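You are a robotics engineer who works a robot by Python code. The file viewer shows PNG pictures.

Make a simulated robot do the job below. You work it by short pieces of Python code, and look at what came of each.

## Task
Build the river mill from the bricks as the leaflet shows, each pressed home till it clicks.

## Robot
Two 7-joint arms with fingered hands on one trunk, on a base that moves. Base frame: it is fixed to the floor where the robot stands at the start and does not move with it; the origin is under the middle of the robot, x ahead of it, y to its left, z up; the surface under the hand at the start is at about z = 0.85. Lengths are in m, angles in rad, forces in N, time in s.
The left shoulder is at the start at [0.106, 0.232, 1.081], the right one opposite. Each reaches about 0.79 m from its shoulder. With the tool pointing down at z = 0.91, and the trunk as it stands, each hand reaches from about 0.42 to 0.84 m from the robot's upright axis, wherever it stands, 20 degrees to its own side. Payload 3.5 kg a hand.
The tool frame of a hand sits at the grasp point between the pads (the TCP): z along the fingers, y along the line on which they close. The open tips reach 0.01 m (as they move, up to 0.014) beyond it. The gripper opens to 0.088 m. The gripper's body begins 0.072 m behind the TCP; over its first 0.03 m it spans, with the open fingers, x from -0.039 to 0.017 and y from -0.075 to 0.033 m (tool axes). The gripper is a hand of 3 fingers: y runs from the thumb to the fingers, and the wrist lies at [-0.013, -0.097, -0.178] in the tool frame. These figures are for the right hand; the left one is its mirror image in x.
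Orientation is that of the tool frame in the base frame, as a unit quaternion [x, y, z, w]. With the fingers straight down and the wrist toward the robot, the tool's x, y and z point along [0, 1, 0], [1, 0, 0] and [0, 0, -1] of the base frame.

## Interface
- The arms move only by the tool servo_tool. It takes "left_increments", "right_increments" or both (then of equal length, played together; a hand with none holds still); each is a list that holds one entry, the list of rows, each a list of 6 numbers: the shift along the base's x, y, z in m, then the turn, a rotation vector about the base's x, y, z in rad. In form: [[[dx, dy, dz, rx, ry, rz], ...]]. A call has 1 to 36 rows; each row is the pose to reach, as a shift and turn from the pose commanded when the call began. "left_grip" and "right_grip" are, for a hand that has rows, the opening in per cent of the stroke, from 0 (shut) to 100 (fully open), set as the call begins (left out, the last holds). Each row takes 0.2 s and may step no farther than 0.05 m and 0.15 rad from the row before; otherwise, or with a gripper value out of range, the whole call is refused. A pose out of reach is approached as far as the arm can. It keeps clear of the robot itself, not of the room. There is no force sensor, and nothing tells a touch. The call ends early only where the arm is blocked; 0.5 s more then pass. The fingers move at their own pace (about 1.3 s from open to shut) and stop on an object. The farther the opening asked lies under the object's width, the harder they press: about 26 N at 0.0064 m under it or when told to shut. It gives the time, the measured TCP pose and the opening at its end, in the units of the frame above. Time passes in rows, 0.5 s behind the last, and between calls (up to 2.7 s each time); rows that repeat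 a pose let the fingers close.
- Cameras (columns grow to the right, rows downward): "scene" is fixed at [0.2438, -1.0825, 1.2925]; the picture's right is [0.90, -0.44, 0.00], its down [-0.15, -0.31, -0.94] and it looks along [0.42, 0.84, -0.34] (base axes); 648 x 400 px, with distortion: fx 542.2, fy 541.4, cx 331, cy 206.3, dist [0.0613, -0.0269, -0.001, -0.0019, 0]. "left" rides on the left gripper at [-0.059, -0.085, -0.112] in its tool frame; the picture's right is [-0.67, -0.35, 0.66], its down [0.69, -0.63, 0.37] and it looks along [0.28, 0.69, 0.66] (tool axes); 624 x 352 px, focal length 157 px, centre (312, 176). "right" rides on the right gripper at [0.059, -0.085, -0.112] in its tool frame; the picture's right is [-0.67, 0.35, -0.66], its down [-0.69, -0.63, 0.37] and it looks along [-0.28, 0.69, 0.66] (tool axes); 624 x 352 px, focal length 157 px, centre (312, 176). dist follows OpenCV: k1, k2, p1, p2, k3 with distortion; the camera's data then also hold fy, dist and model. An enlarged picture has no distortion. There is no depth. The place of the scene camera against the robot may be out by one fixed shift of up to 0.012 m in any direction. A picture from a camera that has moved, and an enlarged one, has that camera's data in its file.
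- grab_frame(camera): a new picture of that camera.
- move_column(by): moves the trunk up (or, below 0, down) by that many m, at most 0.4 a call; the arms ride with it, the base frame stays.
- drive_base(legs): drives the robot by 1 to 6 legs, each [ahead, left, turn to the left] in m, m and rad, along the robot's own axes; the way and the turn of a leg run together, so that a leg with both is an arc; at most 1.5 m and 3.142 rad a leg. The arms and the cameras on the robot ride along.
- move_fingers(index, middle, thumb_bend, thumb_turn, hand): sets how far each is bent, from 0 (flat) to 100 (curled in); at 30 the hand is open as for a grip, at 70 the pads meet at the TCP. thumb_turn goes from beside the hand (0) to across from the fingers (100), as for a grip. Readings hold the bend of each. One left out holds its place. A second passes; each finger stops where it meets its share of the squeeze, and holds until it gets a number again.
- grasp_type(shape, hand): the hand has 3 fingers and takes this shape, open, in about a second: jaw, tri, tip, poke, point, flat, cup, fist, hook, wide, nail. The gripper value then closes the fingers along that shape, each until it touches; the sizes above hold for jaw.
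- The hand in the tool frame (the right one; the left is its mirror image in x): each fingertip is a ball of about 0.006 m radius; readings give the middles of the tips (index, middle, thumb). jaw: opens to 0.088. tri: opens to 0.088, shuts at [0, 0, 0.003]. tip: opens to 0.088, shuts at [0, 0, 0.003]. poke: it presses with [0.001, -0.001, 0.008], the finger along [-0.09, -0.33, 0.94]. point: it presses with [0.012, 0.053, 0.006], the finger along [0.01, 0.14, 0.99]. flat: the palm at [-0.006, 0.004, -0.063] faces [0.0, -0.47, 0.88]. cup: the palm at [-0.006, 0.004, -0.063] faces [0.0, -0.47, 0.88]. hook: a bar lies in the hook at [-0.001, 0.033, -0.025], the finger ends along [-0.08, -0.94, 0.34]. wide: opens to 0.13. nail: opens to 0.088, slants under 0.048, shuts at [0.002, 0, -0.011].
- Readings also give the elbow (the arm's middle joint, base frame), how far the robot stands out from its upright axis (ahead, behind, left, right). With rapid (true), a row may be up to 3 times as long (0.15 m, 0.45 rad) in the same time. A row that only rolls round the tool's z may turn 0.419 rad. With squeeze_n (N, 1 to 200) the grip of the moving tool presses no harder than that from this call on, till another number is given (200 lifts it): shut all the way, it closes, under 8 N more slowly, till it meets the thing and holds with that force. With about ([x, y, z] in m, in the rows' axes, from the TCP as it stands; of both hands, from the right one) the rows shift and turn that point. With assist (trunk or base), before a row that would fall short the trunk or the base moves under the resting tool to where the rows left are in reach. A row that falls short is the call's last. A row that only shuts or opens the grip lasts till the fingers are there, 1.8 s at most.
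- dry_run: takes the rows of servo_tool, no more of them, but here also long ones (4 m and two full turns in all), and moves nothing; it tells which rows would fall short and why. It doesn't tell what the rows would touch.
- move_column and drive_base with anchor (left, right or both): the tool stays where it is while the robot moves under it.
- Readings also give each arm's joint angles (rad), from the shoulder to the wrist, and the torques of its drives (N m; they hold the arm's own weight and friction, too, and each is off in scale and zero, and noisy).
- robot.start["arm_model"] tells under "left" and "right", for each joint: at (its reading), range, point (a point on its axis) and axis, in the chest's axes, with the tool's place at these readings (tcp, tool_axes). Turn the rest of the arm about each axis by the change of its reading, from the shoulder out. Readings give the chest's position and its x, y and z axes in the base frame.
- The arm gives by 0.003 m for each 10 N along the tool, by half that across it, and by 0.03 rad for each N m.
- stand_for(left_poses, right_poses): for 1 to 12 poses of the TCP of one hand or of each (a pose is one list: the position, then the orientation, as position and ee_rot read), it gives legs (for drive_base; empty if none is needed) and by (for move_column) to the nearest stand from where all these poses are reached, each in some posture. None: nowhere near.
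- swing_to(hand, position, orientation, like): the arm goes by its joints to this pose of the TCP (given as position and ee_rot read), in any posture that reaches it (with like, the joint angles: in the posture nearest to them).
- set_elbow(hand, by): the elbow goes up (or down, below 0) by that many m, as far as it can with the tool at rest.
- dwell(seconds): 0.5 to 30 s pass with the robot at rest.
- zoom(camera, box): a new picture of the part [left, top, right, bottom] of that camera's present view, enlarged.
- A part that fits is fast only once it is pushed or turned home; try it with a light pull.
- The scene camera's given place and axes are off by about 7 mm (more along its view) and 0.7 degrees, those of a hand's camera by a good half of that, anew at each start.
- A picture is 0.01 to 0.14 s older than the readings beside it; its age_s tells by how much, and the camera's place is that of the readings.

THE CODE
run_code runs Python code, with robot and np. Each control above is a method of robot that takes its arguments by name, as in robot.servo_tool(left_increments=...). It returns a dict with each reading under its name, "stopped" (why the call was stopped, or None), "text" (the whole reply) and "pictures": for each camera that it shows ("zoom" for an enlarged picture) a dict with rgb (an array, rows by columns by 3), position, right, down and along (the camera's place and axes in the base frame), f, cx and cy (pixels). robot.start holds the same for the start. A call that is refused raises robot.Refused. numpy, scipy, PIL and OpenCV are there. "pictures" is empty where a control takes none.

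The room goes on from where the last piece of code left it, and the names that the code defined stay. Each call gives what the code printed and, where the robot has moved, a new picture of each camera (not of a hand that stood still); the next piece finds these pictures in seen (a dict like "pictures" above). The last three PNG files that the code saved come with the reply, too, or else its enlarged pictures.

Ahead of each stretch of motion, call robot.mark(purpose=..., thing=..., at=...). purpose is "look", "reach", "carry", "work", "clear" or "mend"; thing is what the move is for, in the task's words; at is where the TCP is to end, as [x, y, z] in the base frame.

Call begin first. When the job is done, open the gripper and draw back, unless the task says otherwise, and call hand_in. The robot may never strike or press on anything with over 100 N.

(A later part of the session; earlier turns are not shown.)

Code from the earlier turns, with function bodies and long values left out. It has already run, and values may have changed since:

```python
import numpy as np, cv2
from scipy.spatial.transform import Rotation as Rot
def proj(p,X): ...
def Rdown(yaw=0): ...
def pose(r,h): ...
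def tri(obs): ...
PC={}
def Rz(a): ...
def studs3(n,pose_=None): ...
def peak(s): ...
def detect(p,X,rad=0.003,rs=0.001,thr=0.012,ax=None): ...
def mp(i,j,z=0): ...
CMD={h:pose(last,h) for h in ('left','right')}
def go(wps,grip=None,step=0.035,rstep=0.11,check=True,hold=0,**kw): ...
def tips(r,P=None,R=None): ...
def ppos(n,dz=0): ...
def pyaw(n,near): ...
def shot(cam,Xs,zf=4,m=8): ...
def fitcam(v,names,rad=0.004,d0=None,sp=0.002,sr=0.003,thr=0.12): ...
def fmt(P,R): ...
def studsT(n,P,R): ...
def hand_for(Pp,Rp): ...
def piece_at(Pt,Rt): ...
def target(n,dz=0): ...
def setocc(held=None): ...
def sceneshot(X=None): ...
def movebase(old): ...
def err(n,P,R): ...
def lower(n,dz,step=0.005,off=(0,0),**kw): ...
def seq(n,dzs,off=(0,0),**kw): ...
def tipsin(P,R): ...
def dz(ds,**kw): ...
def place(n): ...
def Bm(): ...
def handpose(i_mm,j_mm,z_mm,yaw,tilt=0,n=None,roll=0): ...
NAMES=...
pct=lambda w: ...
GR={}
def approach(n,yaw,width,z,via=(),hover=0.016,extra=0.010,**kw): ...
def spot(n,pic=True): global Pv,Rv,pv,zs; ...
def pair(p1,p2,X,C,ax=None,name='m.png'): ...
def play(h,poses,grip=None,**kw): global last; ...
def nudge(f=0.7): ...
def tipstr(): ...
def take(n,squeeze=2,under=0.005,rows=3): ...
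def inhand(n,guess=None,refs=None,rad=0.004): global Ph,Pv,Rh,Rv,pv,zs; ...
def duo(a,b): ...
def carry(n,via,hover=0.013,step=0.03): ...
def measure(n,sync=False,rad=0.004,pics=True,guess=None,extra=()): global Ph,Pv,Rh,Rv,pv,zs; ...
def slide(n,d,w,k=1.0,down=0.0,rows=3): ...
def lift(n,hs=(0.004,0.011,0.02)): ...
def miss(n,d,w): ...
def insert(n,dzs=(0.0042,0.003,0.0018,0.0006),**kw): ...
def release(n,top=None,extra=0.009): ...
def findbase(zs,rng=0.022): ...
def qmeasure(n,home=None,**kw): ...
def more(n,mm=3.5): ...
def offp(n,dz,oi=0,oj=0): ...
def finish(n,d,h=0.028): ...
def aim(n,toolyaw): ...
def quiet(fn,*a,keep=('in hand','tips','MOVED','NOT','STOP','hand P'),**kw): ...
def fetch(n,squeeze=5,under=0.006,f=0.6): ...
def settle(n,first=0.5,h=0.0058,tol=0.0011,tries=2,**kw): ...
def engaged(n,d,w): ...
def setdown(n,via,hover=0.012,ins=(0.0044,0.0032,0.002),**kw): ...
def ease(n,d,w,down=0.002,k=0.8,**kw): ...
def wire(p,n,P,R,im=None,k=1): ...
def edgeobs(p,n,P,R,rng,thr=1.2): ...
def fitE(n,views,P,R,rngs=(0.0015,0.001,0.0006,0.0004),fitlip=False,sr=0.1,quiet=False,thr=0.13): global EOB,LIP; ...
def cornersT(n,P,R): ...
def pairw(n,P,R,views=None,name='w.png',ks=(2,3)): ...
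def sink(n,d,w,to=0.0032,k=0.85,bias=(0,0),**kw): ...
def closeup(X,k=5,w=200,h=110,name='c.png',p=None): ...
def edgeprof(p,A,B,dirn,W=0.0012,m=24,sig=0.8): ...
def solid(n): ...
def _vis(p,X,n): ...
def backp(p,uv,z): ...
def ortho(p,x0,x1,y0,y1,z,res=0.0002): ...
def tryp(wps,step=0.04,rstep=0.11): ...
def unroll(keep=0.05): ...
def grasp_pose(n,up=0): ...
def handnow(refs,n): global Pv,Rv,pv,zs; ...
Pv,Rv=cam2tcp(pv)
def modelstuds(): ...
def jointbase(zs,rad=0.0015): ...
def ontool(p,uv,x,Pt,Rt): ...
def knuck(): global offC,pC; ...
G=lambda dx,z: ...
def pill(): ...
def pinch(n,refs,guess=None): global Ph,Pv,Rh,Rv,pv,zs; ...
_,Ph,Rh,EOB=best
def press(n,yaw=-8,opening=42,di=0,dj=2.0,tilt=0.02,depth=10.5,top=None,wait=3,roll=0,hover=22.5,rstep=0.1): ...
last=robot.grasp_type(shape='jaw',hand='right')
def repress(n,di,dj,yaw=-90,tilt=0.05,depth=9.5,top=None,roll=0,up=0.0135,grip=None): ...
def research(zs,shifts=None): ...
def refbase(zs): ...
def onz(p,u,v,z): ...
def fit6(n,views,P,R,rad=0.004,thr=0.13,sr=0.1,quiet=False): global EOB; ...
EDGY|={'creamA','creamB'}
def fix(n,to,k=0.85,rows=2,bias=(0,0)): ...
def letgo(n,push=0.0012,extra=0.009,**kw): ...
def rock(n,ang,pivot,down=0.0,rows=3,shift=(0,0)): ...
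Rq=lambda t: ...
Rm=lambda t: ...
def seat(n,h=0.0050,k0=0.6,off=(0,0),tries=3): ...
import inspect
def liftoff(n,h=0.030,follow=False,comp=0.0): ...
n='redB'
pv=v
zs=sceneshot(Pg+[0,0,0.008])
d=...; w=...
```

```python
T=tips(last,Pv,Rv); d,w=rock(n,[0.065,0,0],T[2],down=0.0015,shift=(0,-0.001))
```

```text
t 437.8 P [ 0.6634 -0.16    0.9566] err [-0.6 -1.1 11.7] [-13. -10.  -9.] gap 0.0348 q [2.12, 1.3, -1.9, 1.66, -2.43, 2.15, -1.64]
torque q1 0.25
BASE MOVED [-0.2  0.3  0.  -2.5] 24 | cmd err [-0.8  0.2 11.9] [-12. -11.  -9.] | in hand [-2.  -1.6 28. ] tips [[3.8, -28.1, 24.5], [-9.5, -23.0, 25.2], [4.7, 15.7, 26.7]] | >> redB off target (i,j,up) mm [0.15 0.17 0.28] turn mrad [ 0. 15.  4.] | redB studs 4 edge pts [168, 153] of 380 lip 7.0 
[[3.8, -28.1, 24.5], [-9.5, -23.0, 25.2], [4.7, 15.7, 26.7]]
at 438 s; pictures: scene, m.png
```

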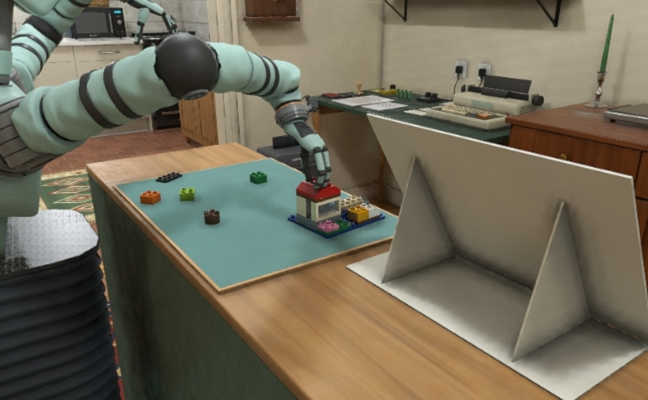

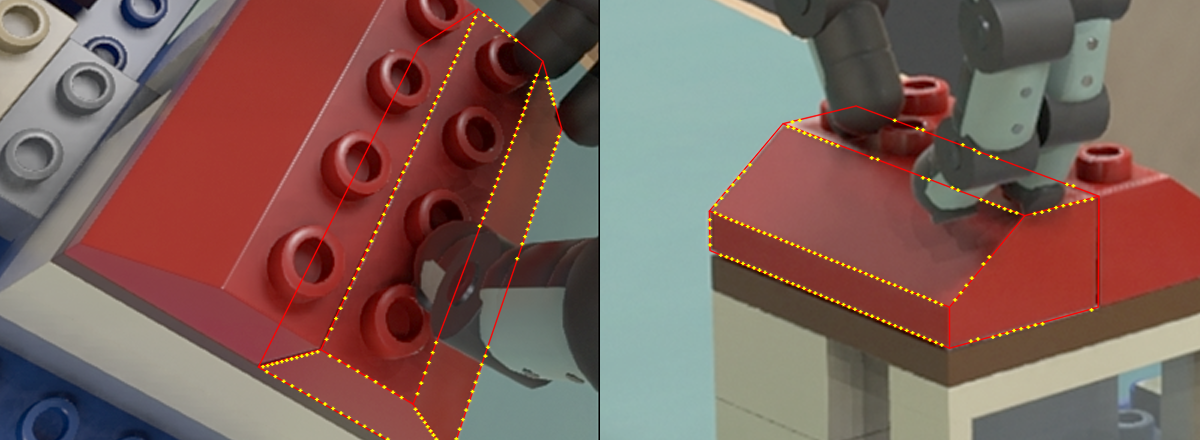

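```python
d,w=more(n,3.0); print(((tips(last,Pv,Rv)-Ph)@Bm()*1000).round(1).tolist())
```

```text
t 438.7 P [ 0.6629 -0.1598  0.9568] err [-1.1 -0.9 14.9] [-11. -16.  -7.] gap 0.0363 q [2.12, 1.3, -1.89, 1.66, -2.43, 2.14, -1.63]
torque q1 -2.51
cmd err [-0.6 -0.1 14.3] [-13. -15.  -8.] | in hand [-2.2 -1.9 27.5] tips [[3.7, -28.6, 25.7], [-9.5, -25.4, 24.8], [4.8, 15.4, 26.1]] | >> redB off target (i,j,up) mm [0.16 0.19 0.26] turn mrad [-0. 10.  4.] | redB studs 4 edge pts [167, 151] of 385 lip 7.0 
[[3.7, -28.6, 25.7], [-9.5, -25.4, 24.8], [4.8, 15.4, 26.1]]
at 439 s; pictures: scene, m.png
```

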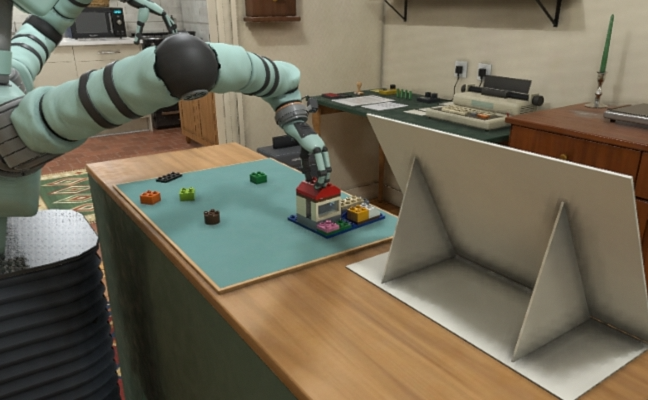

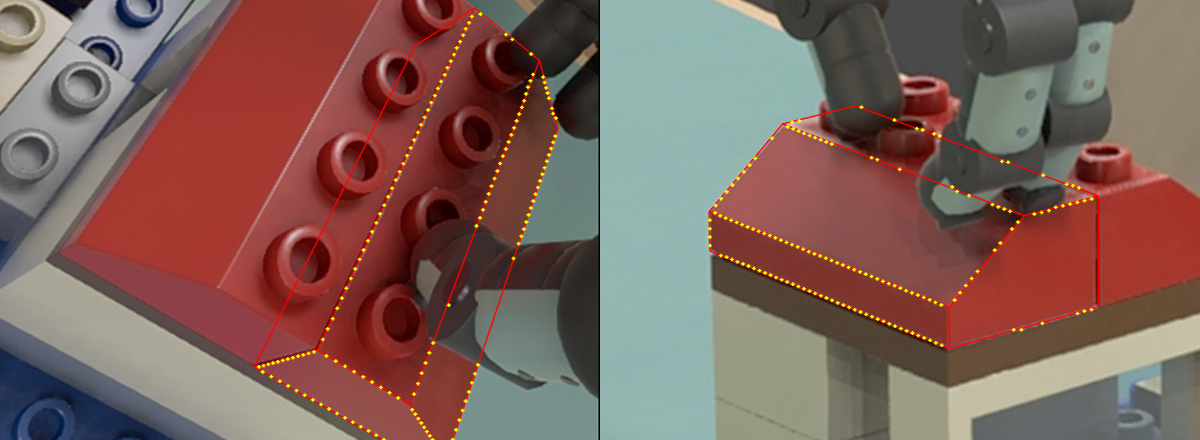

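```python
T=tips(last,Pv,Rv); d,w=rock(n,[0,-0.01,0],(T[0]+T[2])/2,down=0.002,shift=(-0.0013,0),rows=2)
```

```text
t 439.2 P [ 0.6613 -0.1607  0.956 ] err [-1.4 -1.4 16.1] [-10. -18. -13.] gap 0.0361 q [2.12, 1.31, -1.89, 1.67, -2.44, 2.14, -1.62]
torque q1 -4.47
cmd err [-0.  -0.1 16.3] [-10. -18. -12.] | in hand [-1.8 -2.1 27.7] tips [[2.7, -28.7, 25.9], [-10.4, -25.5, 24.9], [4.0, 15.2, 26.4]] | >> redB off target (i,j,up) mm [ 0.19  0.17 -0.04] turn mrad [-2. -8.  3.] | redB studs 4 edge pts [170, 162] of 395 lip 7.0 
[[2.7, -28.7, 25.9], [-10.4, -25.5, 24.9], [4.0, 15.2, 26.4]]
at 439 s; pictures: scene, m.png
```

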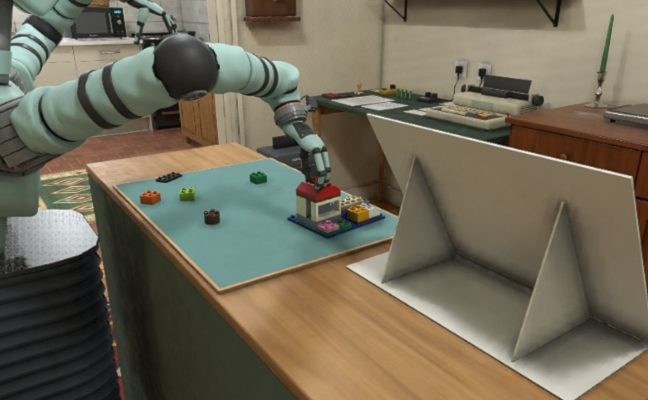

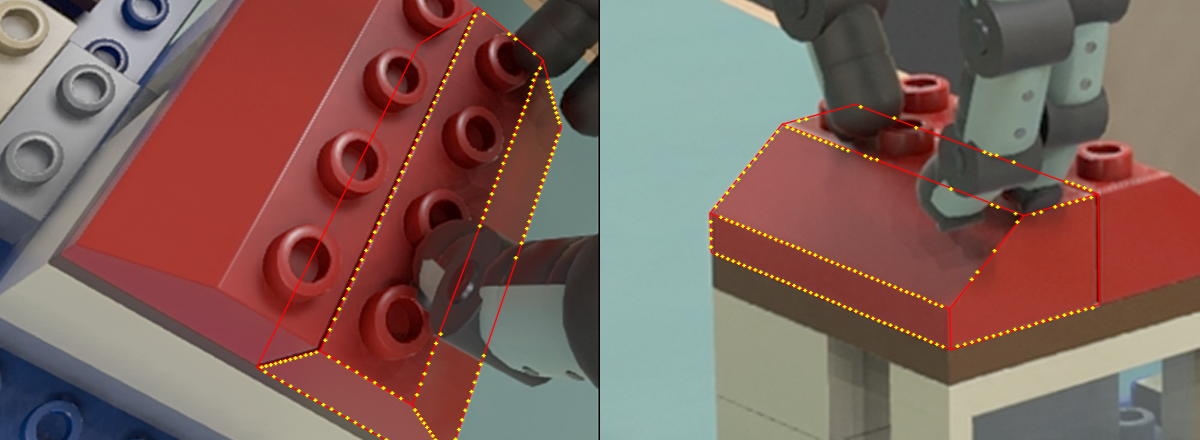

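```python
liftoff(n,h=0.040,comp=0.5)
```

```text
t 440.9 P [ 0.6625 -0.1587  0.9804] err [-0.2  0.6  0.5] [ 2.  5. -7.] gap 0.0372 q [2.19, 1.31, -1.91, 1.65, -2.42, 2.2, -1.7]
BASE MOVED [ -0.9   1.8   0.  -14.9] 21 | cmd err [ 0.5  1.1 -0.1] [ 0.  5. -9.] | in hand [-2.5 -3.1 51.4] tips [[5.0, -28.4, 47.6], [-8.8, -27.6, 48.3], [4.5, 20.2, 50.2]] | >> redB off target (i,j,up) mm [0.2  0.21 0.  ] turn mrad [  0. -10.   3.] | redB studs 8 edge pts [193, 175] of 434 lip 7.0 
NOT HOME
at 441 s; pictures: scene, right, m.png
```

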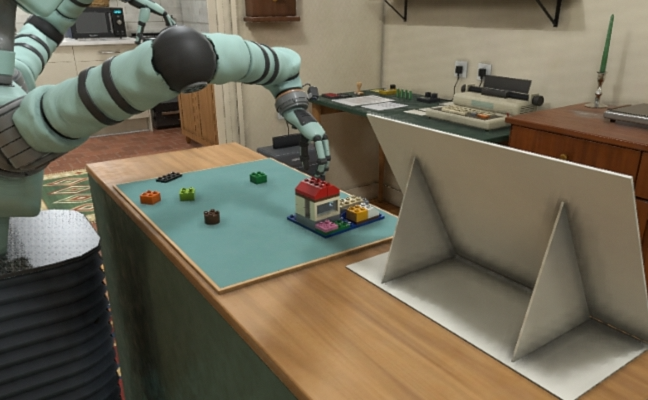

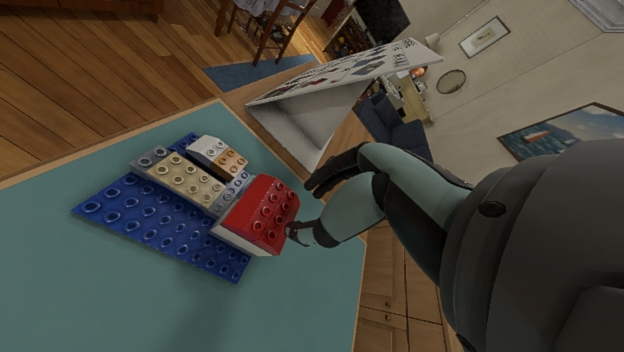

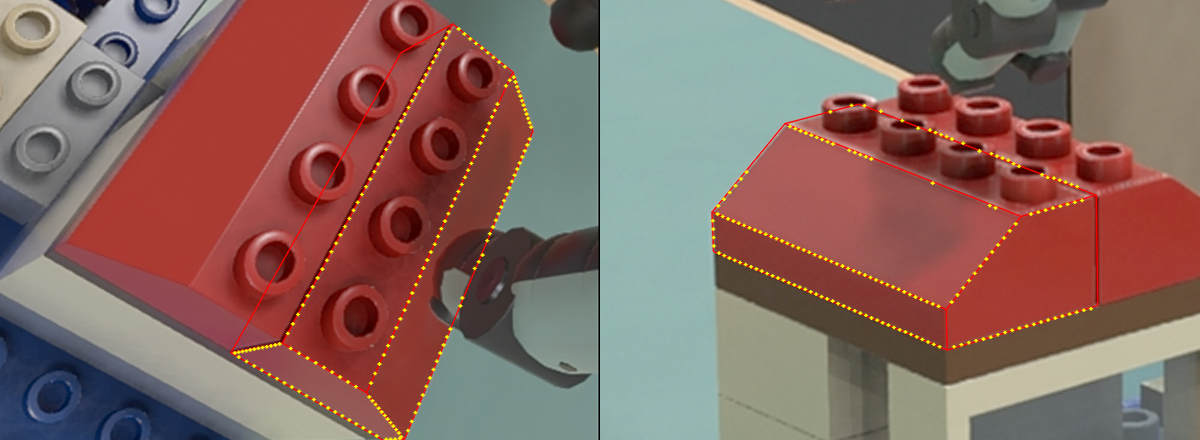

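```python
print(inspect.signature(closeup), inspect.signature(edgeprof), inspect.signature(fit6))
for k in ['redA','redB']:
    P,R=target(k,0)
    out=fit6(k,[pv,zs],P,R)
    print(k,(Bm().T@(out[0]-P)*1000).round(2),(Bm().T@Rot.from_matrix(out[1]@R.T).as_rotvec()*1000).round(1),out[2:])
c=mp(2,2,0.064+0.004) if True else None
print(c)
```

```text
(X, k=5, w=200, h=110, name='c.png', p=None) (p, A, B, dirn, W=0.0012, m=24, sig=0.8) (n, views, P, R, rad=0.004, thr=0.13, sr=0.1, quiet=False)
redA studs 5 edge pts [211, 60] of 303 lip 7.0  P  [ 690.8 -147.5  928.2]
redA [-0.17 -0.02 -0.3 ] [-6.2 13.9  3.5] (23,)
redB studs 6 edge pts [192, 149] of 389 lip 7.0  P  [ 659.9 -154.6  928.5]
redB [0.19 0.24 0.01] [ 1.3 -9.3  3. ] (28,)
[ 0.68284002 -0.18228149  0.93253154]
at 441 s; pictures: none, as the robot has not moved
```

```python
from PIL import Image
import cv2
X=mp(2,2,0.064+0.008)
z=sceneshot(X)
def crop(p,X,k,w,h):
    u=proj(p,X)[0]; im=p['rgb']
    M=np.array([[k,0,-k*u[0]+w/2],[0,k,-k*u[1]+h/2]])
    return cv2.warpAffine(im,M,(w,h),flags=cv2.INTER_CUBIC)
a=crop(z,mp(2,2,0.064+0.009),4,1300,700)
Image.fromarray(a).save('c.png')
```

```text
at 441 s; pictures: c.png
```

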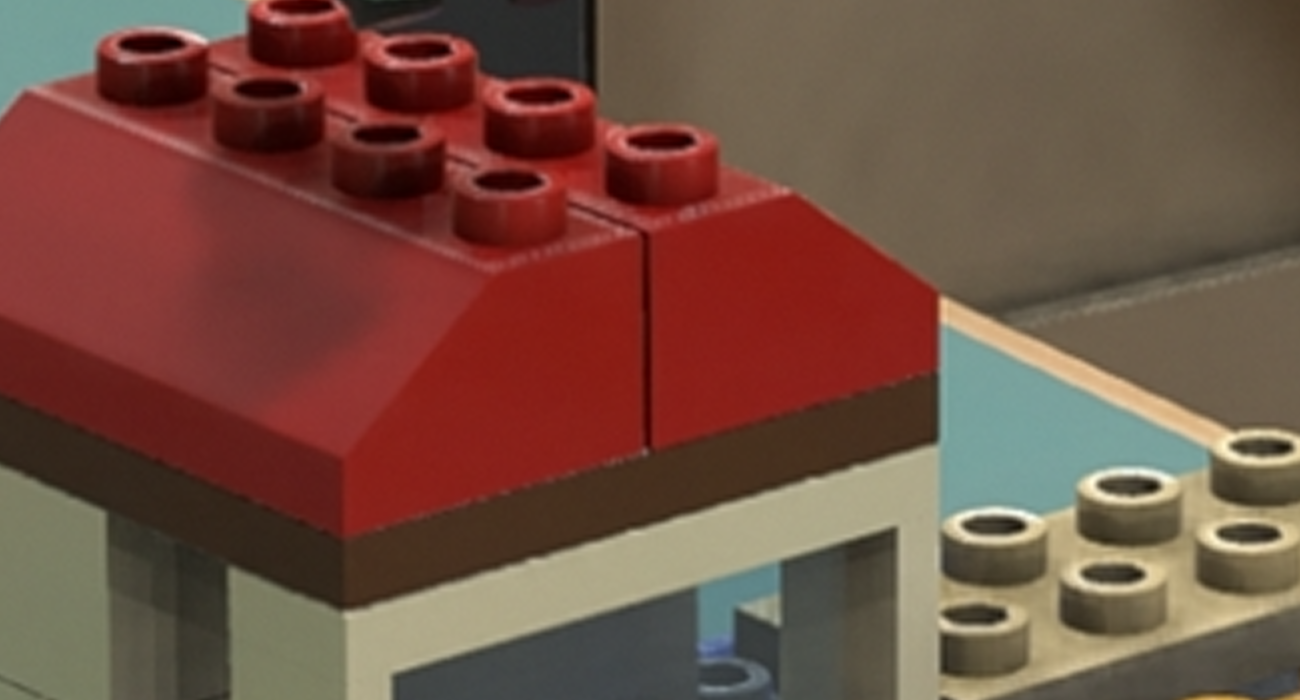

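```python
import types
SA=studsT('redA',*target('redA',0)); SB=studsT('redB',*target('redB',0))
setocc(('redB',)+target('redB',0))
res=[]
for rep in range(3):
    z=sceneshot(mp(2,4,0.075))
    v=shot('right',np.vstack([SA,SB,studs3('tanP'),studs3('yellow')]),4.5); v2,o=quiet(fitcam,v,['tanP','yellow','white','base','arch'])
    row=[]
    for X in list(SA)+list(SB):
        try:
            a=detect(z,X,rad=0.0015); b=detect(v2,X,rad=0.0015)
            if rep==0 and len(row)==0: print(a,b)
            row.append((a,b))
        except Exception as e: print(e); row.append(None)
    res.append((z,v2,row))
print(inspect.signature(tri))
```

```text
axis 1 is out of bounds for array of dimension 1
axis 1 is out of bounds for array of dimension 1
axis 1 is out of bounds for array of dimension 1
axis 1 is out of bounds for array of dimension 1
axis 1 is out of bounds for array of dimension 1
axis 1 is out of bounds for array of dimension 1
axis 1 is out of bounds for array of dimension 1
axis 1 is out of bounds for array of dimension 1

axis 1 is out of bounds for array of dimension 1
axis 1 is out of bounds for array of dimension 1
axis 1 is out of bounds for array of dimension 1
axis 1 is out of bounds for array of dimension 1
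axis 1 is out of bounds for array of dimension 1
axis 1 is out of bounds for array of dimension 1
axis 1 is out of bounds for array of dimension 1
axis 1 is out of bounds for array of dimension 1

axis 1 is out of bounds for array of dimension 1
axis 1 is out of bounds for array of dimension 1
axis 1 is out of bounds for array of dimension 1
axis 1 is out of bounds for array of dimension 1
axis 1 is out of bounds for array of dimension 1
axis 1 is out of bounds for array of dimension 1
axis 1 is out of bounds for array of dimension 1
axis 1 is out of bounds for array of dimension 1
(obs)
at 441 s; pictures: 2713_zoom.png, 2714_zoom.png, 2715_zoom.png
```

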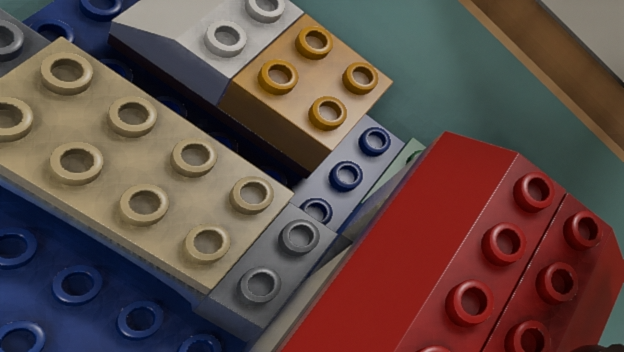

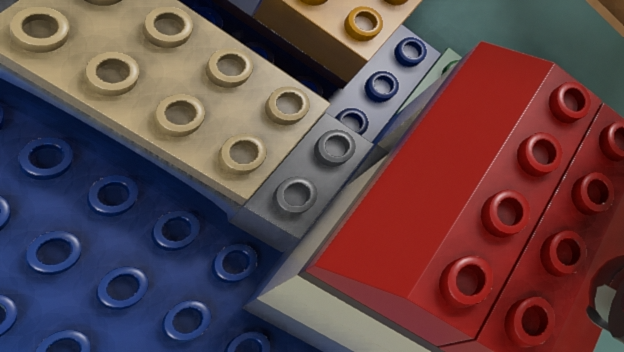

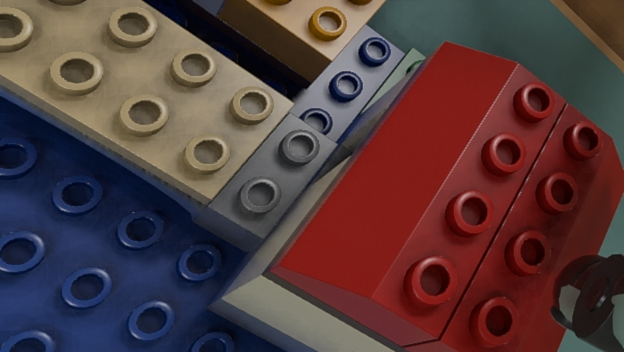

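```python
from scipy.ndimage import map_coordinates
def faceview(O,U,V,ur,vr,res=0.00005,N=8,cam='scene',fixp=None):
    us=np.arange(ur[0],ur[1],res); vs=np.arange(vr[1],vr[0],-res)
    X=O+us[None,:,None]*U+vs[:,None,None]*V; acc=0; rng=np.random.default_rng(1)
    C=O+np.mean(ur)*U+np.mean(vr)*V
    for k in range(N):
        z=sceneshot(C+rng.uniform(-0.002,0.002,3))
        uv=proj(z,X.reshape(-1,3))
        acc=acc+np.stack([map_coordinates(z['rgb'][...,c].astype(np.float32),[uv[:,1],uv[:,0]],order=1) for c in range(3)],-1).reshape(len(vs),len(us),3)
    return acc/N,us,vs
B_=Bm(); O=mp(2,2,0.064)+B_[:,1]*0.0001
im,us,vs=faceview(O,B_[:,0],B_[:,2],(-0.034,0.034),(-0.009,0.026),N=10)
Image.fromarray(np.clip(im*1.2,0,255).astype(np.uint8)).save('c.png')
# red/brown boundary height along the face
red=im[...,0]-im[...,1]
for u in np.arange(-0.029,0.030,0.004):
    m=np.abs(us-u)<0.0015; pr=red[:,m].mean(1); g=im[:,m,1].mean(1)
    hi=pr[(vs>0.0012)&(vs<0.0025)].mean(); lo=pr[(vs<-0.0015)&(vs>-0.003)].mean()
    s=(vs<0.0012)&(vs>-0.0015); t=(pr[s]-lo)/(hi-lo); e=0.0012-t.sum()*0.00005
    gl=g[(vs<-0.0015)&(vs>-0.003)].mean(); gh=g[(vs>0.0012)&(vs<0.0025)].mean()
    print(round(u*1000),round(e*1000,2),'green excess',round(((g[s]-(gl+(gh-gl)*t)).sum()*0.05),1))
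```

```text
-29 0.15 green excess 2.3
-25 0.18 green excess 2.9
-21 0.19 green excess 2.3
-17 0.22 green excess 5.4
-13 0.2 green excess 2.8
-9 0.23 green excess 5.3
-5 0.23 green excess 4.9
-1 0.28 green excess 10.2
3 0.17 green excess -1.7
7 0.17 green excess -1.3
11 0.17 green excess -2.4
15 0.18 green excess -1.4
19 0.18 green excess -0.8
23 0.18 green excess -0.6
27 0.19 green excess 1.6
at 441 s; pictures: c.png
```

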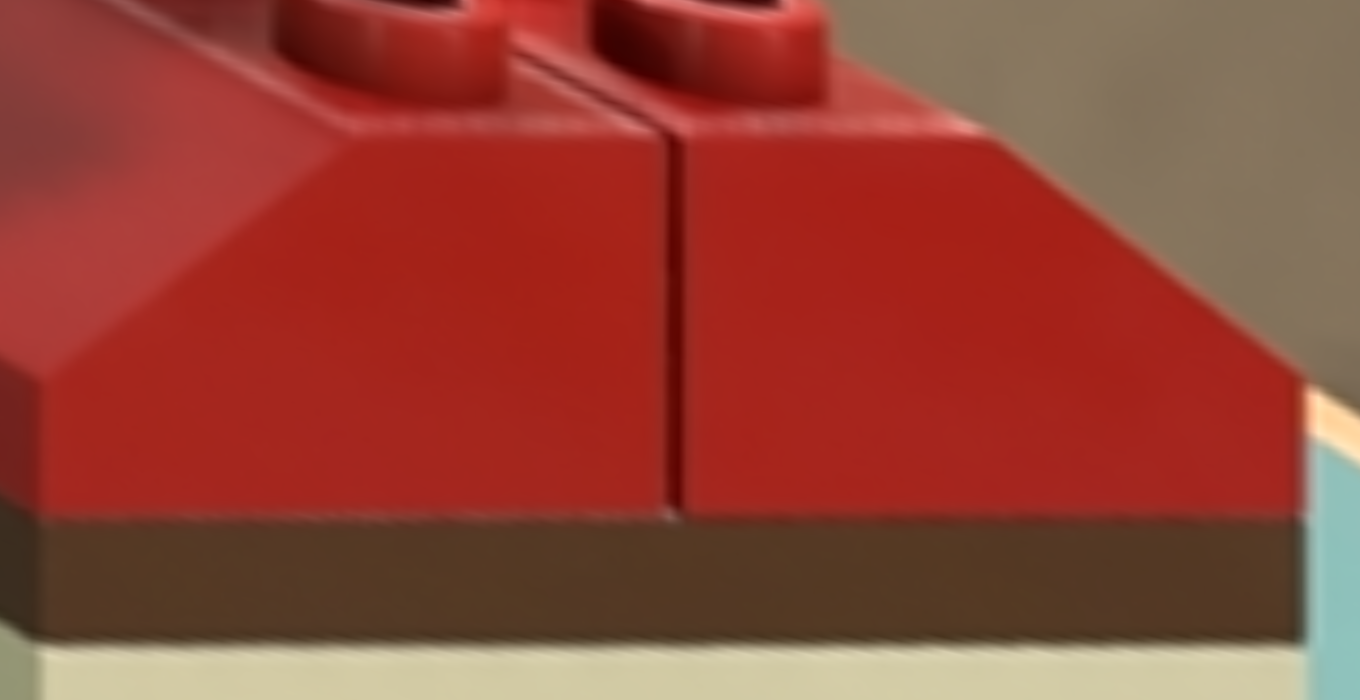

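```python
place('redB')
import linecache
for k in ['greenP','brownP','pink','tanP','brown44']: print(k,GR.get(k))
keys=[k for k in linecache.cache if str(k).startswith('code') or 'code' in str(k)[:6]]
print(len(keys),keys[:3],keys[-3:])
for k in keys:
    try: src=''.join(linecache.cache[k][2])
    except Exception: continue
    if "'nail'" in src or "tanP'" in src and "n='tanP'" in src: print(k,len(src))
```

```text
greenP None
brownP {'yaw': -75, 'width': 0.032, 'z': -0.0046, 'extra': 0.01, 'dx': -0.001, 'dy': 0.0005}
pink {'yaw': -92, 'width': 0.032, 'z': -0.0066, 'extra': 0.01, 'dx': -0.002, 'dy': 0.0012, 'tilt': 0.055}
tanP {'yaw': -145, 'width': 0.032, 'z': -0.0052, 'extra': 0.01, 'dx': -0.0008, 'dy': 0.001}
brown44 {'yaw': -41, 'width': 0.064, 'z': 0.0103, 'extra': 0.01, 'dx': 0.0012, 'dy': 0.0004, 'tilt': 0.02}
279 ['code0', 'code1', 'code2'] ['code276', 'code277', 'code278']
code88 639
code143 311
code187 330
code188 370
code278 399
at 441 s; pictures: none, as the robot has not moved
```

```python
n='blackP'; EDGY.add(n)
GR[n]=dict(yaw=-51,width=0.032,z=-0.0046,extra=0.010,dx=-0.001,dy=0.0005)
via=[(np.array([0.62,-0.05,0.975]),-74),(np.array([0.51,0.20,0.93]),-57)]
t=tryp(via+[grasp_pose(n,0.038),grasp_pose(n,0)]); print(t)
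Rb=Rdown(np.radians(pyaw('lime',-18))); print(pyaw(n,-51),pyaw('lime',-18))
print(tryp(via+[grasp_pose(n,0.038),grasp_pose(n,0),(ppos('lime',0.02),Rb),(mp(2,4,0.1),14)]))
if t.startswith('every'):
    robot.mark(purpose='reach',thing=NAMES[n],at=grasp_pose(n)[0].tolist())
    last=robot.grasp_type(shape='nail',hand='right')
    r=approach(n,-51,0.032,-0.0046,via=via,extra=0.010,dx=-0.001,dy=0.0005)
```

```text
every row is in reach
-51.357512037911135 -17.85676152249394
every row is in reach
t 445.7 P [0.4636 0.2911 0.8717] err [-0.9 -0.9  2.2] [-2. -1. -8.] gap 0.0422 q [2.14, 0.09, -1.61, 1.47, -2.35, 2.31, -1.2]
at 446 s; pictures: scene, right
```

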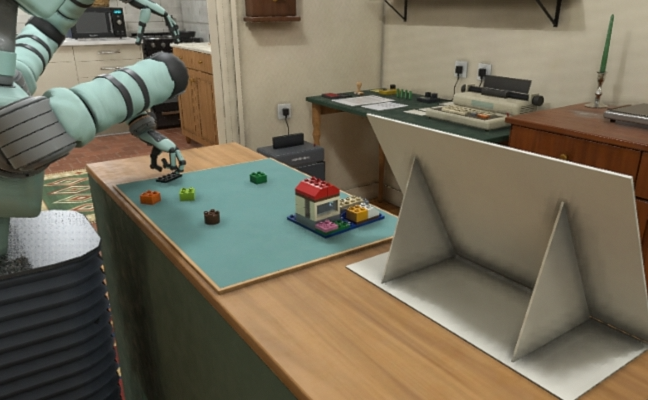

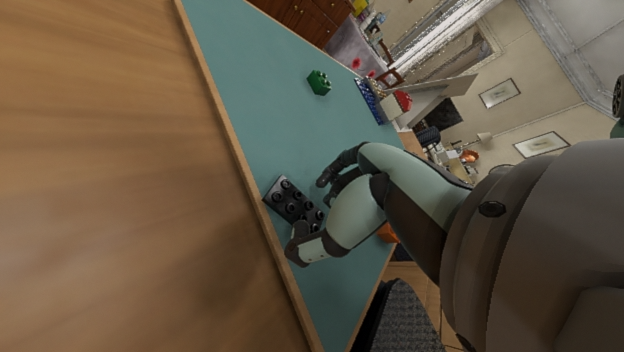

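```python
handnow([n,'green'],n); print(fmt(Pv,Rv),tipstr())
pairw(n,ppos(n),Rz(PC[n]['pose'][3]),ks=(2,4))
```

```text
cmd err [-0.6 -1.2  1.5] tips vs piece [[-2.9, 27.7, -23.0], [-10.5, -2.7, -51.9], [-1.8, -27.3, -24.8]]
P [463.8 290.8 871.1] yaw -51.84 tilt mrad [1.7 0.5] [[-0.6, 26.6, -10.1], [-8.2, -3.8, -39.0], [0.5, -28.4, -11.8]]
at 446 s; pictures: w.png
```

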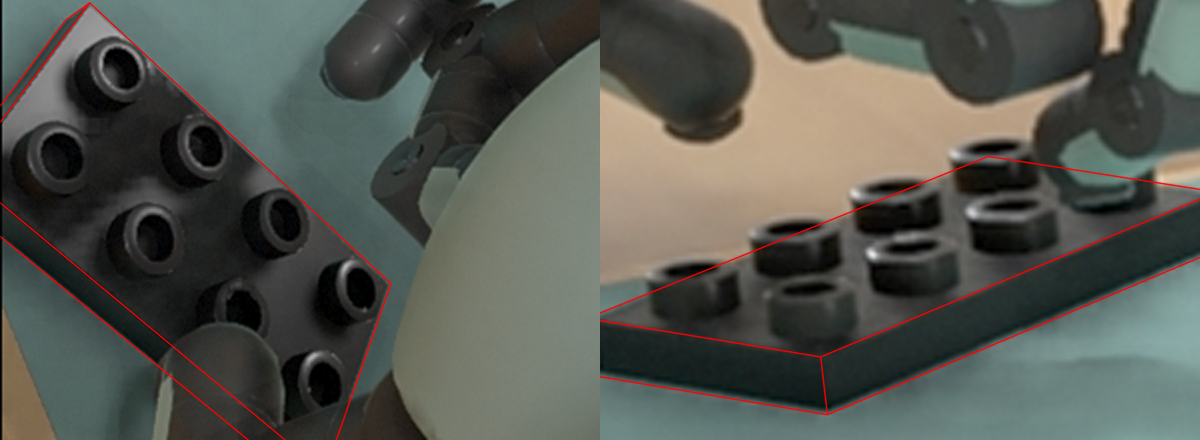

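```python
nudge(0.7)
r=go([grasp_pose(n,0)],step=0.008,rstep=0.04); print(tipstr(),last['right_joint torques'])
handnow([n,'green'],n)
pairw(n,ppos(n),Rz(PC[n]['pose'][3]),ks=(2,4))
```

```text
t 446.5 P [0.4633 0.2917 0.8555] err [-1.2 -0.3  2. ] [-4. -1.  3.] gap 0.0422 q [2.11, 0.07, -1.63, 1.45, -2.36, 2.28, -1.18]
[[-0.6, 26.6, -10.1], [-8.2, -3.8, -39.0], [0.5, -28.4, -11.8]] [10.94, 5.45, 4.3, -1.72, -0.18, 0.04, 0.02]

cmd err [-1.2  0.1  0.6] tips vs piece [[-2.4, 26.3, -6.2], [-10.0, -4.2, -35.0], [-1.3, -28.7, -7.8]]
at 447 s; pictures: scene, right, w.png
```

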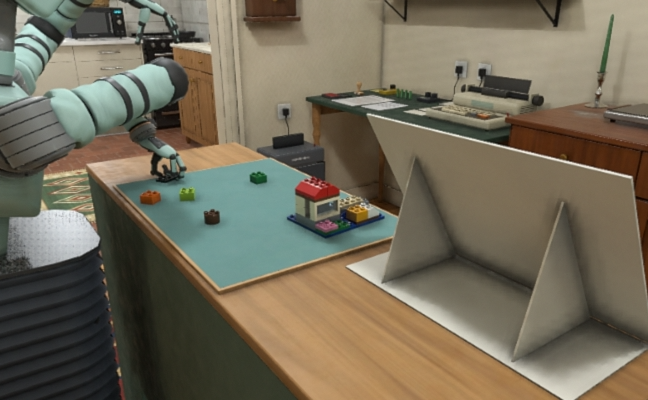

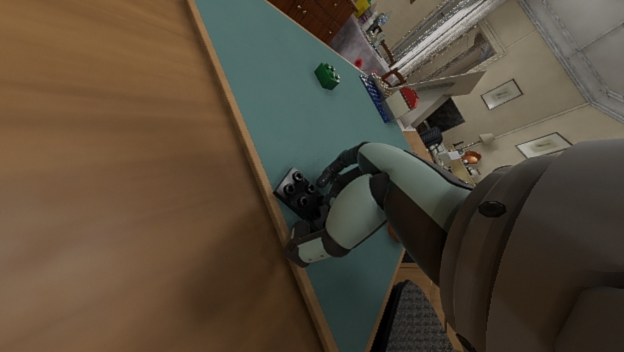

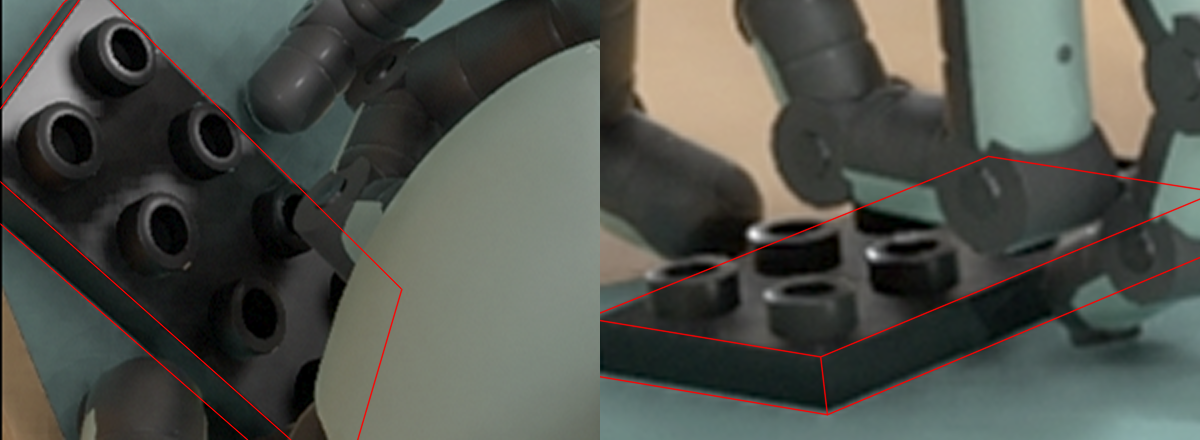

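```python
P0,R0=CMD['right']; Q=Rot.from_rotvec(-0.03*R0[:,0]).as_matrix(); c=P0+R0@np.array([0,0.022,-0.0101])
H=(c+Q@(P0-c)+R0[:,0]*0.0014+R0[:,1]*0.0008-[0,0,0.0003],Q@R0)
r=play('right',[H]*3,pct(0.025),squeeze_n=4); print(tipstr(),last['right_joint torques'])
refs=['green','base','tanP','yellow','white']
try: pinch(n,['green'])
except Exception as e: print(e)
```

```text
t 447.6 P [0.4656 0.2931 0.8534] err [-0.7  1.1  0.8] [0. 0. 1.] gap 0.0285 q [2.12, 0.05, -1.65, 1.43, -2.36, 2.29, -1.19]
[[0.6, 18.5, -10.3], [-8.2, -3.8, -39.0], [1.0, -22.2, -12.7]] [11.5, 4.5, 4.06, -1.51, -0.05, 0.14, -0.04]

blackP studs [5, 3] drop 0 rms 0.78 P [464.7 293.7 858.1] yaw -141.04 up [-2.  6.] sd [0.1 0.2 0.1 5.6 4.  3.5]
blackP studs+edges 8 162 moved 0.21  P 
piece [464.7 293.6 857.9] up [ 3. -4.] in hand [-0.2  0.  -4.4] tips in piece [[-0.8, 18.3, 6.3], [8.1, -4.6, 34.5], [-1.2, -22.4, 7.8]] cmd err [-1.4  1.6  1. ]
at 448 s; pictures: scene, right, w.png
```

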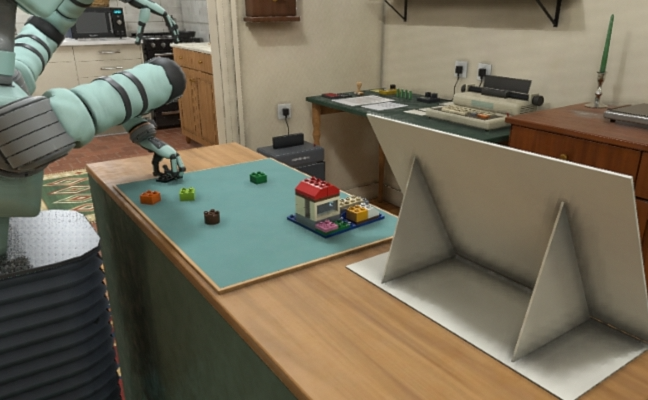

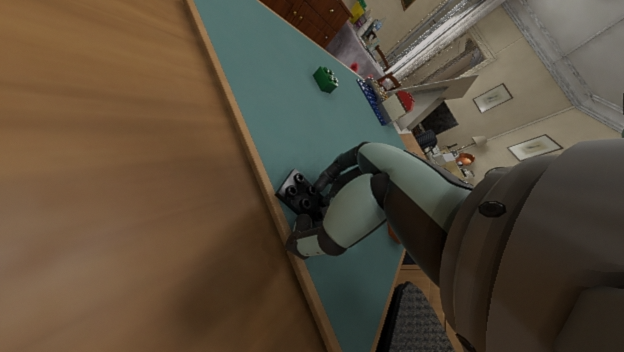

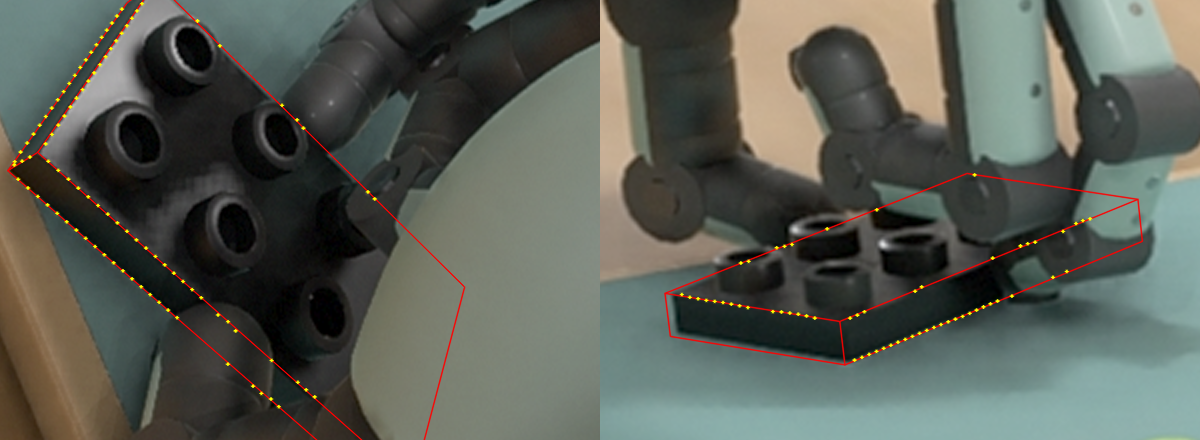

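```python
aim(n,0); robot.mark(purpose='carry',thing=NAMES[n],at=hand_for(*target(n))[0].tolist())
r=dz([0.004,0.010,0.018]); pinch(n,['green'],guess=(Ph+[0,0,0.0165],Rh)); print(last['right_finger_gap'])
```

```text
aim (2, 4, 0.0832, 270) off 0.0
t 448.8 P [0.4659 0.2915 0.8693] err [-0.4 -0.5 -1.3] [-0.  2. -2.] gap 0.0265 q [2.16, 0.07, -1.64, 1.44, -2.34, 2.3, -1.21]
[11.79, 5.22, 4.47, -1.89, -0.18, 0.16, 0.06] [[2.4, 18.3, -9.3], [-7.1, -3.6, -46.8], [0.9, -21.0, -11.5]]

blackP studs [6, 0] drop 0 rms 0.15 P [465.6 293.7 872.7] yaw -141.28 up [ 62. -21.] sd [0.1 0.2 0.2 4.4 4.3 2.9]
blackP studs+edges 8 188 moved 0.56  P 
piece [465.5 293.4 872.2] up [43. 76.] in hand [ 0.4 -0.5 -2.2] tips in piece [[-1.6, 17.9, 9.1], [9.4, -7.8, 43.6], [-0.1, -21.4, 7.1]] cmd err [-0.8  0.8 -0.6]
0.0265
at 449 s; pictures: scene, right, w.png
```

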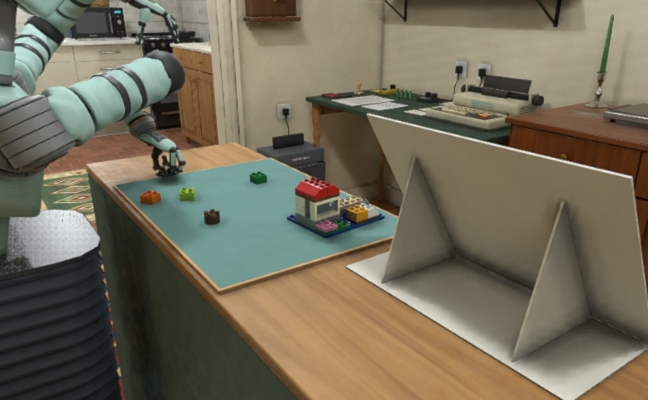

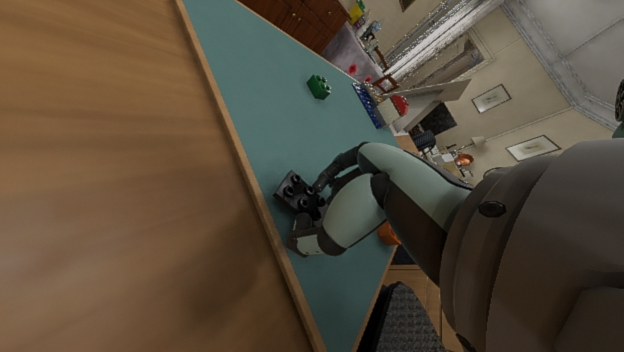

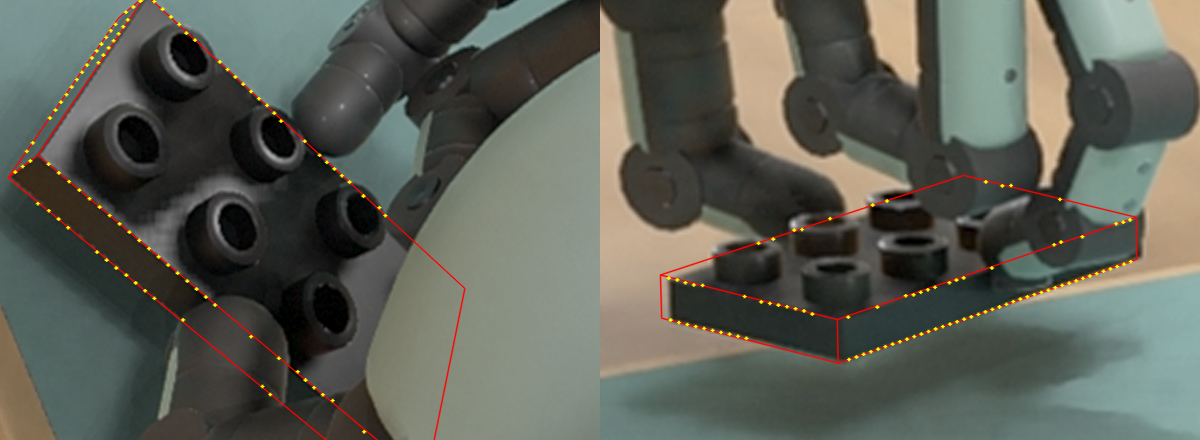

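```python
yb=pyaw('lime',-18); Rb=Rdown(np.radians(yb)); Rb=Rot.from_rotvec(-0.045*Rb[:,0]).as_matrix()@Rb
Pb=ppos('lime',0.0235)-Rb[:,0]*0.0005
P0,R0=CMD['right']
r=go([(P0+[0.002,-0.02,0.018],Rdown(np.radians(-47))),(Pb+[-0.002,0.035,0.014],Rdown(np.radians(yb-6))),(Pb+[0,0.003,0.009],Rb),(Pb,Rb)],step=0.042,rstep=0.14,squeeze_n=4)
refs=['green','round']
print(last['right_finger_gap'],tipstr())
```

```text
t 451.0 P [0.473  0.1239 0.8791] err [-1.1  0.6 -2.5] [-4.  3.  5.] gap 0.0265 q [2.13, 0.71, -1.72, 2.36, -2.59, 2.04, -1.27]
0.0265 [[1.7, 18.3, -11.0], [-7.1, -3.6, -46.8], [0.9, -21.0, -11.5]]
at 451 s; pictures: scene, right
```

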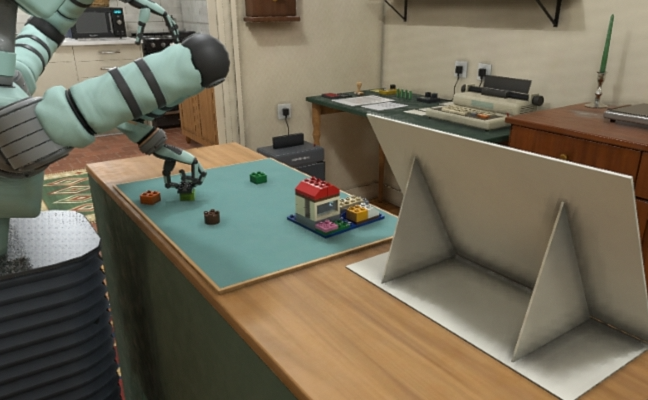

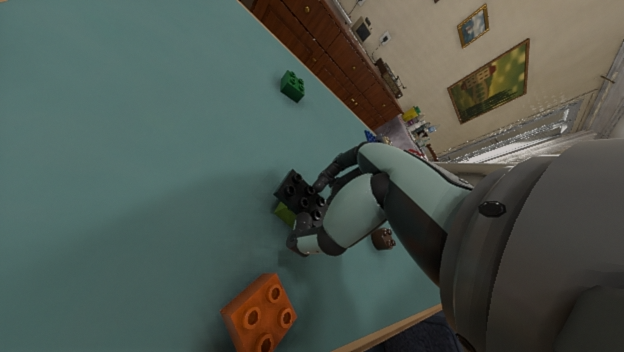

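```python
refs=['green','round','orange']
Pg,Rg=piece_at(*pose(last,'right')); Rg=Rz(np.arctan2(Rg[1,0],Rg[0,0])); Pg[2]=0.8581+0.0235
pinch(n,refs,guess=(Pg,Rg)); print('vs lime',((Ph-ppos('lime'))@Rdown(np.radians(yb))*1000).round(1), np.degrees(np.arctan2(Rh[1,0],Rh[0,0])))
```

```text
blackP studs [6, 7] drop 0 rms 0.21 P [472.6 124.6 882.2] yaw -107.96 up [ 40. -10.] sd [0.  0.  0.  2.  3.3 1.6]
blackP studs+edges 13 192 moved 0.2  P 
piece [472.6 124.5 882.1] up [ 6. 49.] in hand [ 0.6 -0.3 -2.6] tips in piece [[-1.2, 17.7, 10.1], [7.9, -7.3, 43.7], [-0.1, -21.4, 6.9]] cmd err [-1.3  0.5 -2.2]
vs lime [  0.2  -1.8 -23.9] -108.21607915758753
at 451 s; pictures: w.png
```

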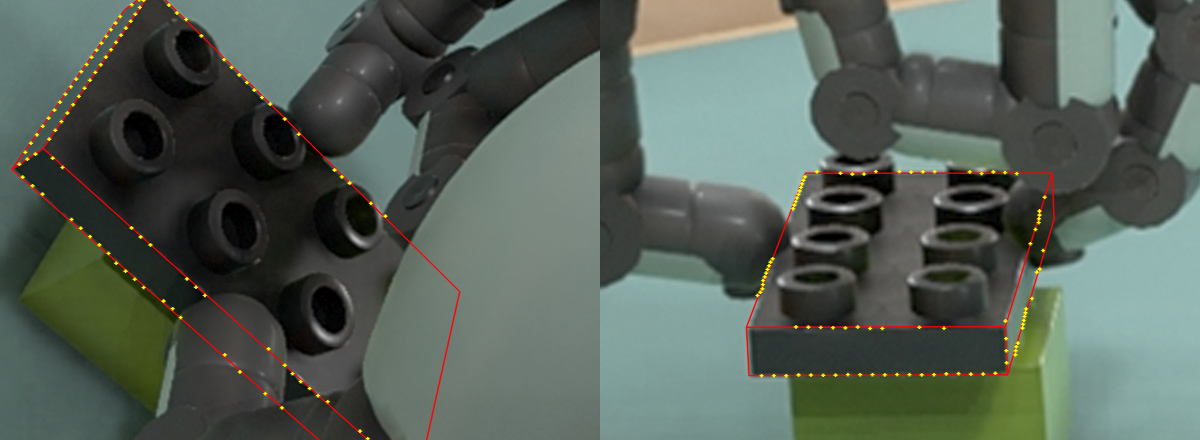

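```python
P0,R0=CMD['right']; y_=R0[:,1]
s=y_*0.0006-R0[:,0]*0.0002
play('right',[(P0,R0),(P0+s*0.5-[0,0,0.002],R0),(P0+s-[0,0,0.0052],R0)],pct(0.038),squeeze_n=200)
pinch(n,refs,guess=(np.r_[Ph[:2],0.8815],Rz(np.radians(-108.2)))); print(tipstr())
```

```text
t 452.7 P [0.4731 0.124  0.8744] err [-1.5  1.1 -2.1] [-4.  3.  5.] gap 0.0374 q [2.12, 0.7, -1.73, 2.36, -2.6, 2.04, -1.26]

blackP studs [5, 5] drop 0 rms 0.2 P [472.8 124.6 881.5] yaw -107.9 up [-4.  1.] sd [0.  0.1 0.  2.9 3.7 2.2]
blackP studs+edges 10 208 moved 0.32  P 
piece [473.1 124.4 881.4] up [ -3. -20.] in hand [ 0.8 -0.6 -6.1] tips in piece [[-0.6, 24.7, 5.6], [8.5, -3.4, 33.3], [0.9, -25.3, 4.2]] cmd err [-1.   0.5 -1.1]
[[1.2, 24.3, -11.1], [-7.8, -3.3, -39.4], [0.0, -25.8, -10.9]]
at 453 s; pictures: scene, right, w.png
```

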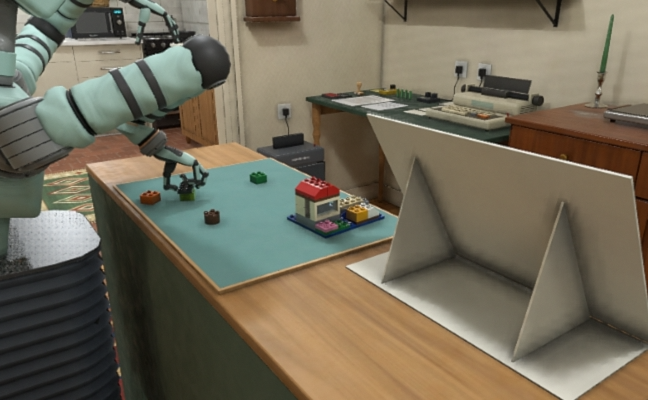

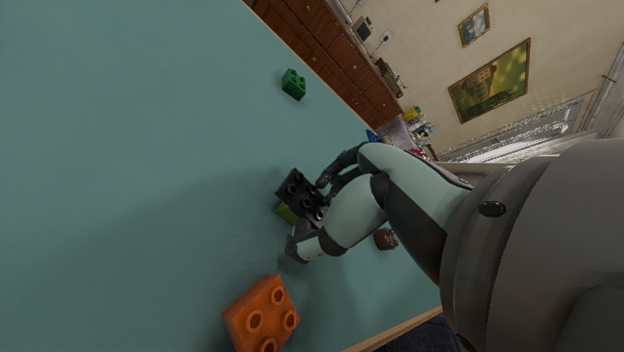

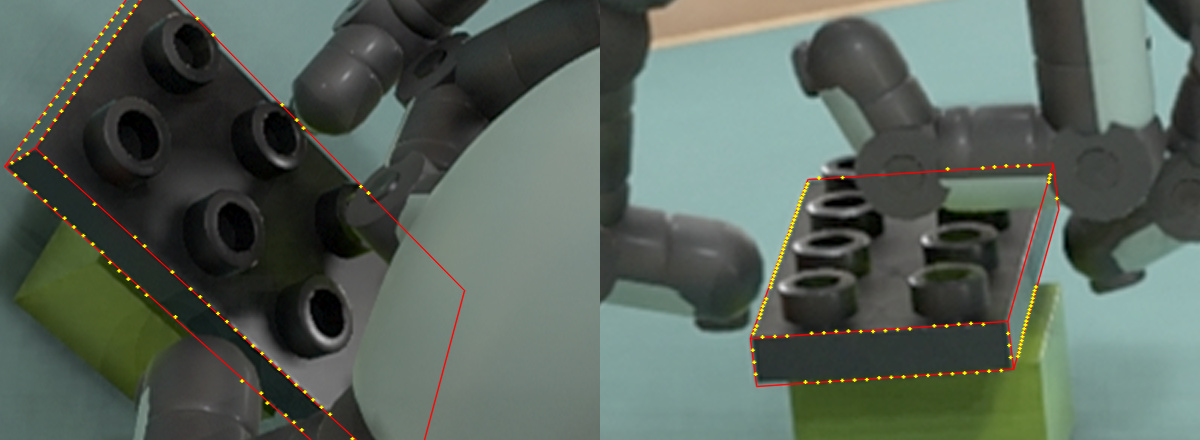

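```python
P0,R0=CMD['right']; H=(P0-[0,0,0.0011],R0)
play('right',[H]*4,pct(0.0255),squeeze_n=5); print(tipstr())
robot.mark(purpose='carry',thing=NAMES[n],at=hand_for(*target(n))[0].tolist())
dz([0.005,0.012]); pinch(n,refs,guess=(Ph+[0,0,0.0115],Rz(np.radians(-108.0))))
```

```text
t 454.0 P [0.4746 0.1232 0.8758] err [-0.   0.3  0.4] [-4.  3.  5.] gap 0.027 q [2.12, 0.7, -1.73, 2.36, -2.6, 2.03, -1.26]
[[1.8, 19.2, -10.4], [-7.3, -3.0, -44.1], [0.5, -20.9, -11.6]]
t 454.8 P [0.4756 0.1231 0.888 ] err [1.  0.2 0.6] [-4.  3.  3.] gap 0.0265 q [2.15, 0.72, -1.71, 2.36, -2.56, 2.04, -1.29]
[11.16, 3.05, 4.26, -1.31, -0.24, 0.17, -0.02] [[2.3, 19.2, -9.5], [-6.9, -2.6, -47.8], [0.5, -20.9, -11.6]]

blackP studs [6, 6] drop 0 rms 0.22 P [474.4 124.4 893.6] yaw -107.87 up [-5.  5.] sd [0.  0.1 0.  2.4 3.3 1.9]
blackP studs+edges 12 195 moved 0.33  P 
piece [474.4 124.2 893.3] up [9. 3.] in hand [ 0.3  0.  -6.1] tips in piece [[-2.1, 19.0, 4.3], [7.6, -4.5, 41.5], [0.0, -21.1, 4.5]] cmd err [-0.1  0.9 -0.1]
at 455 s; pictures: scene, right, w.png
```

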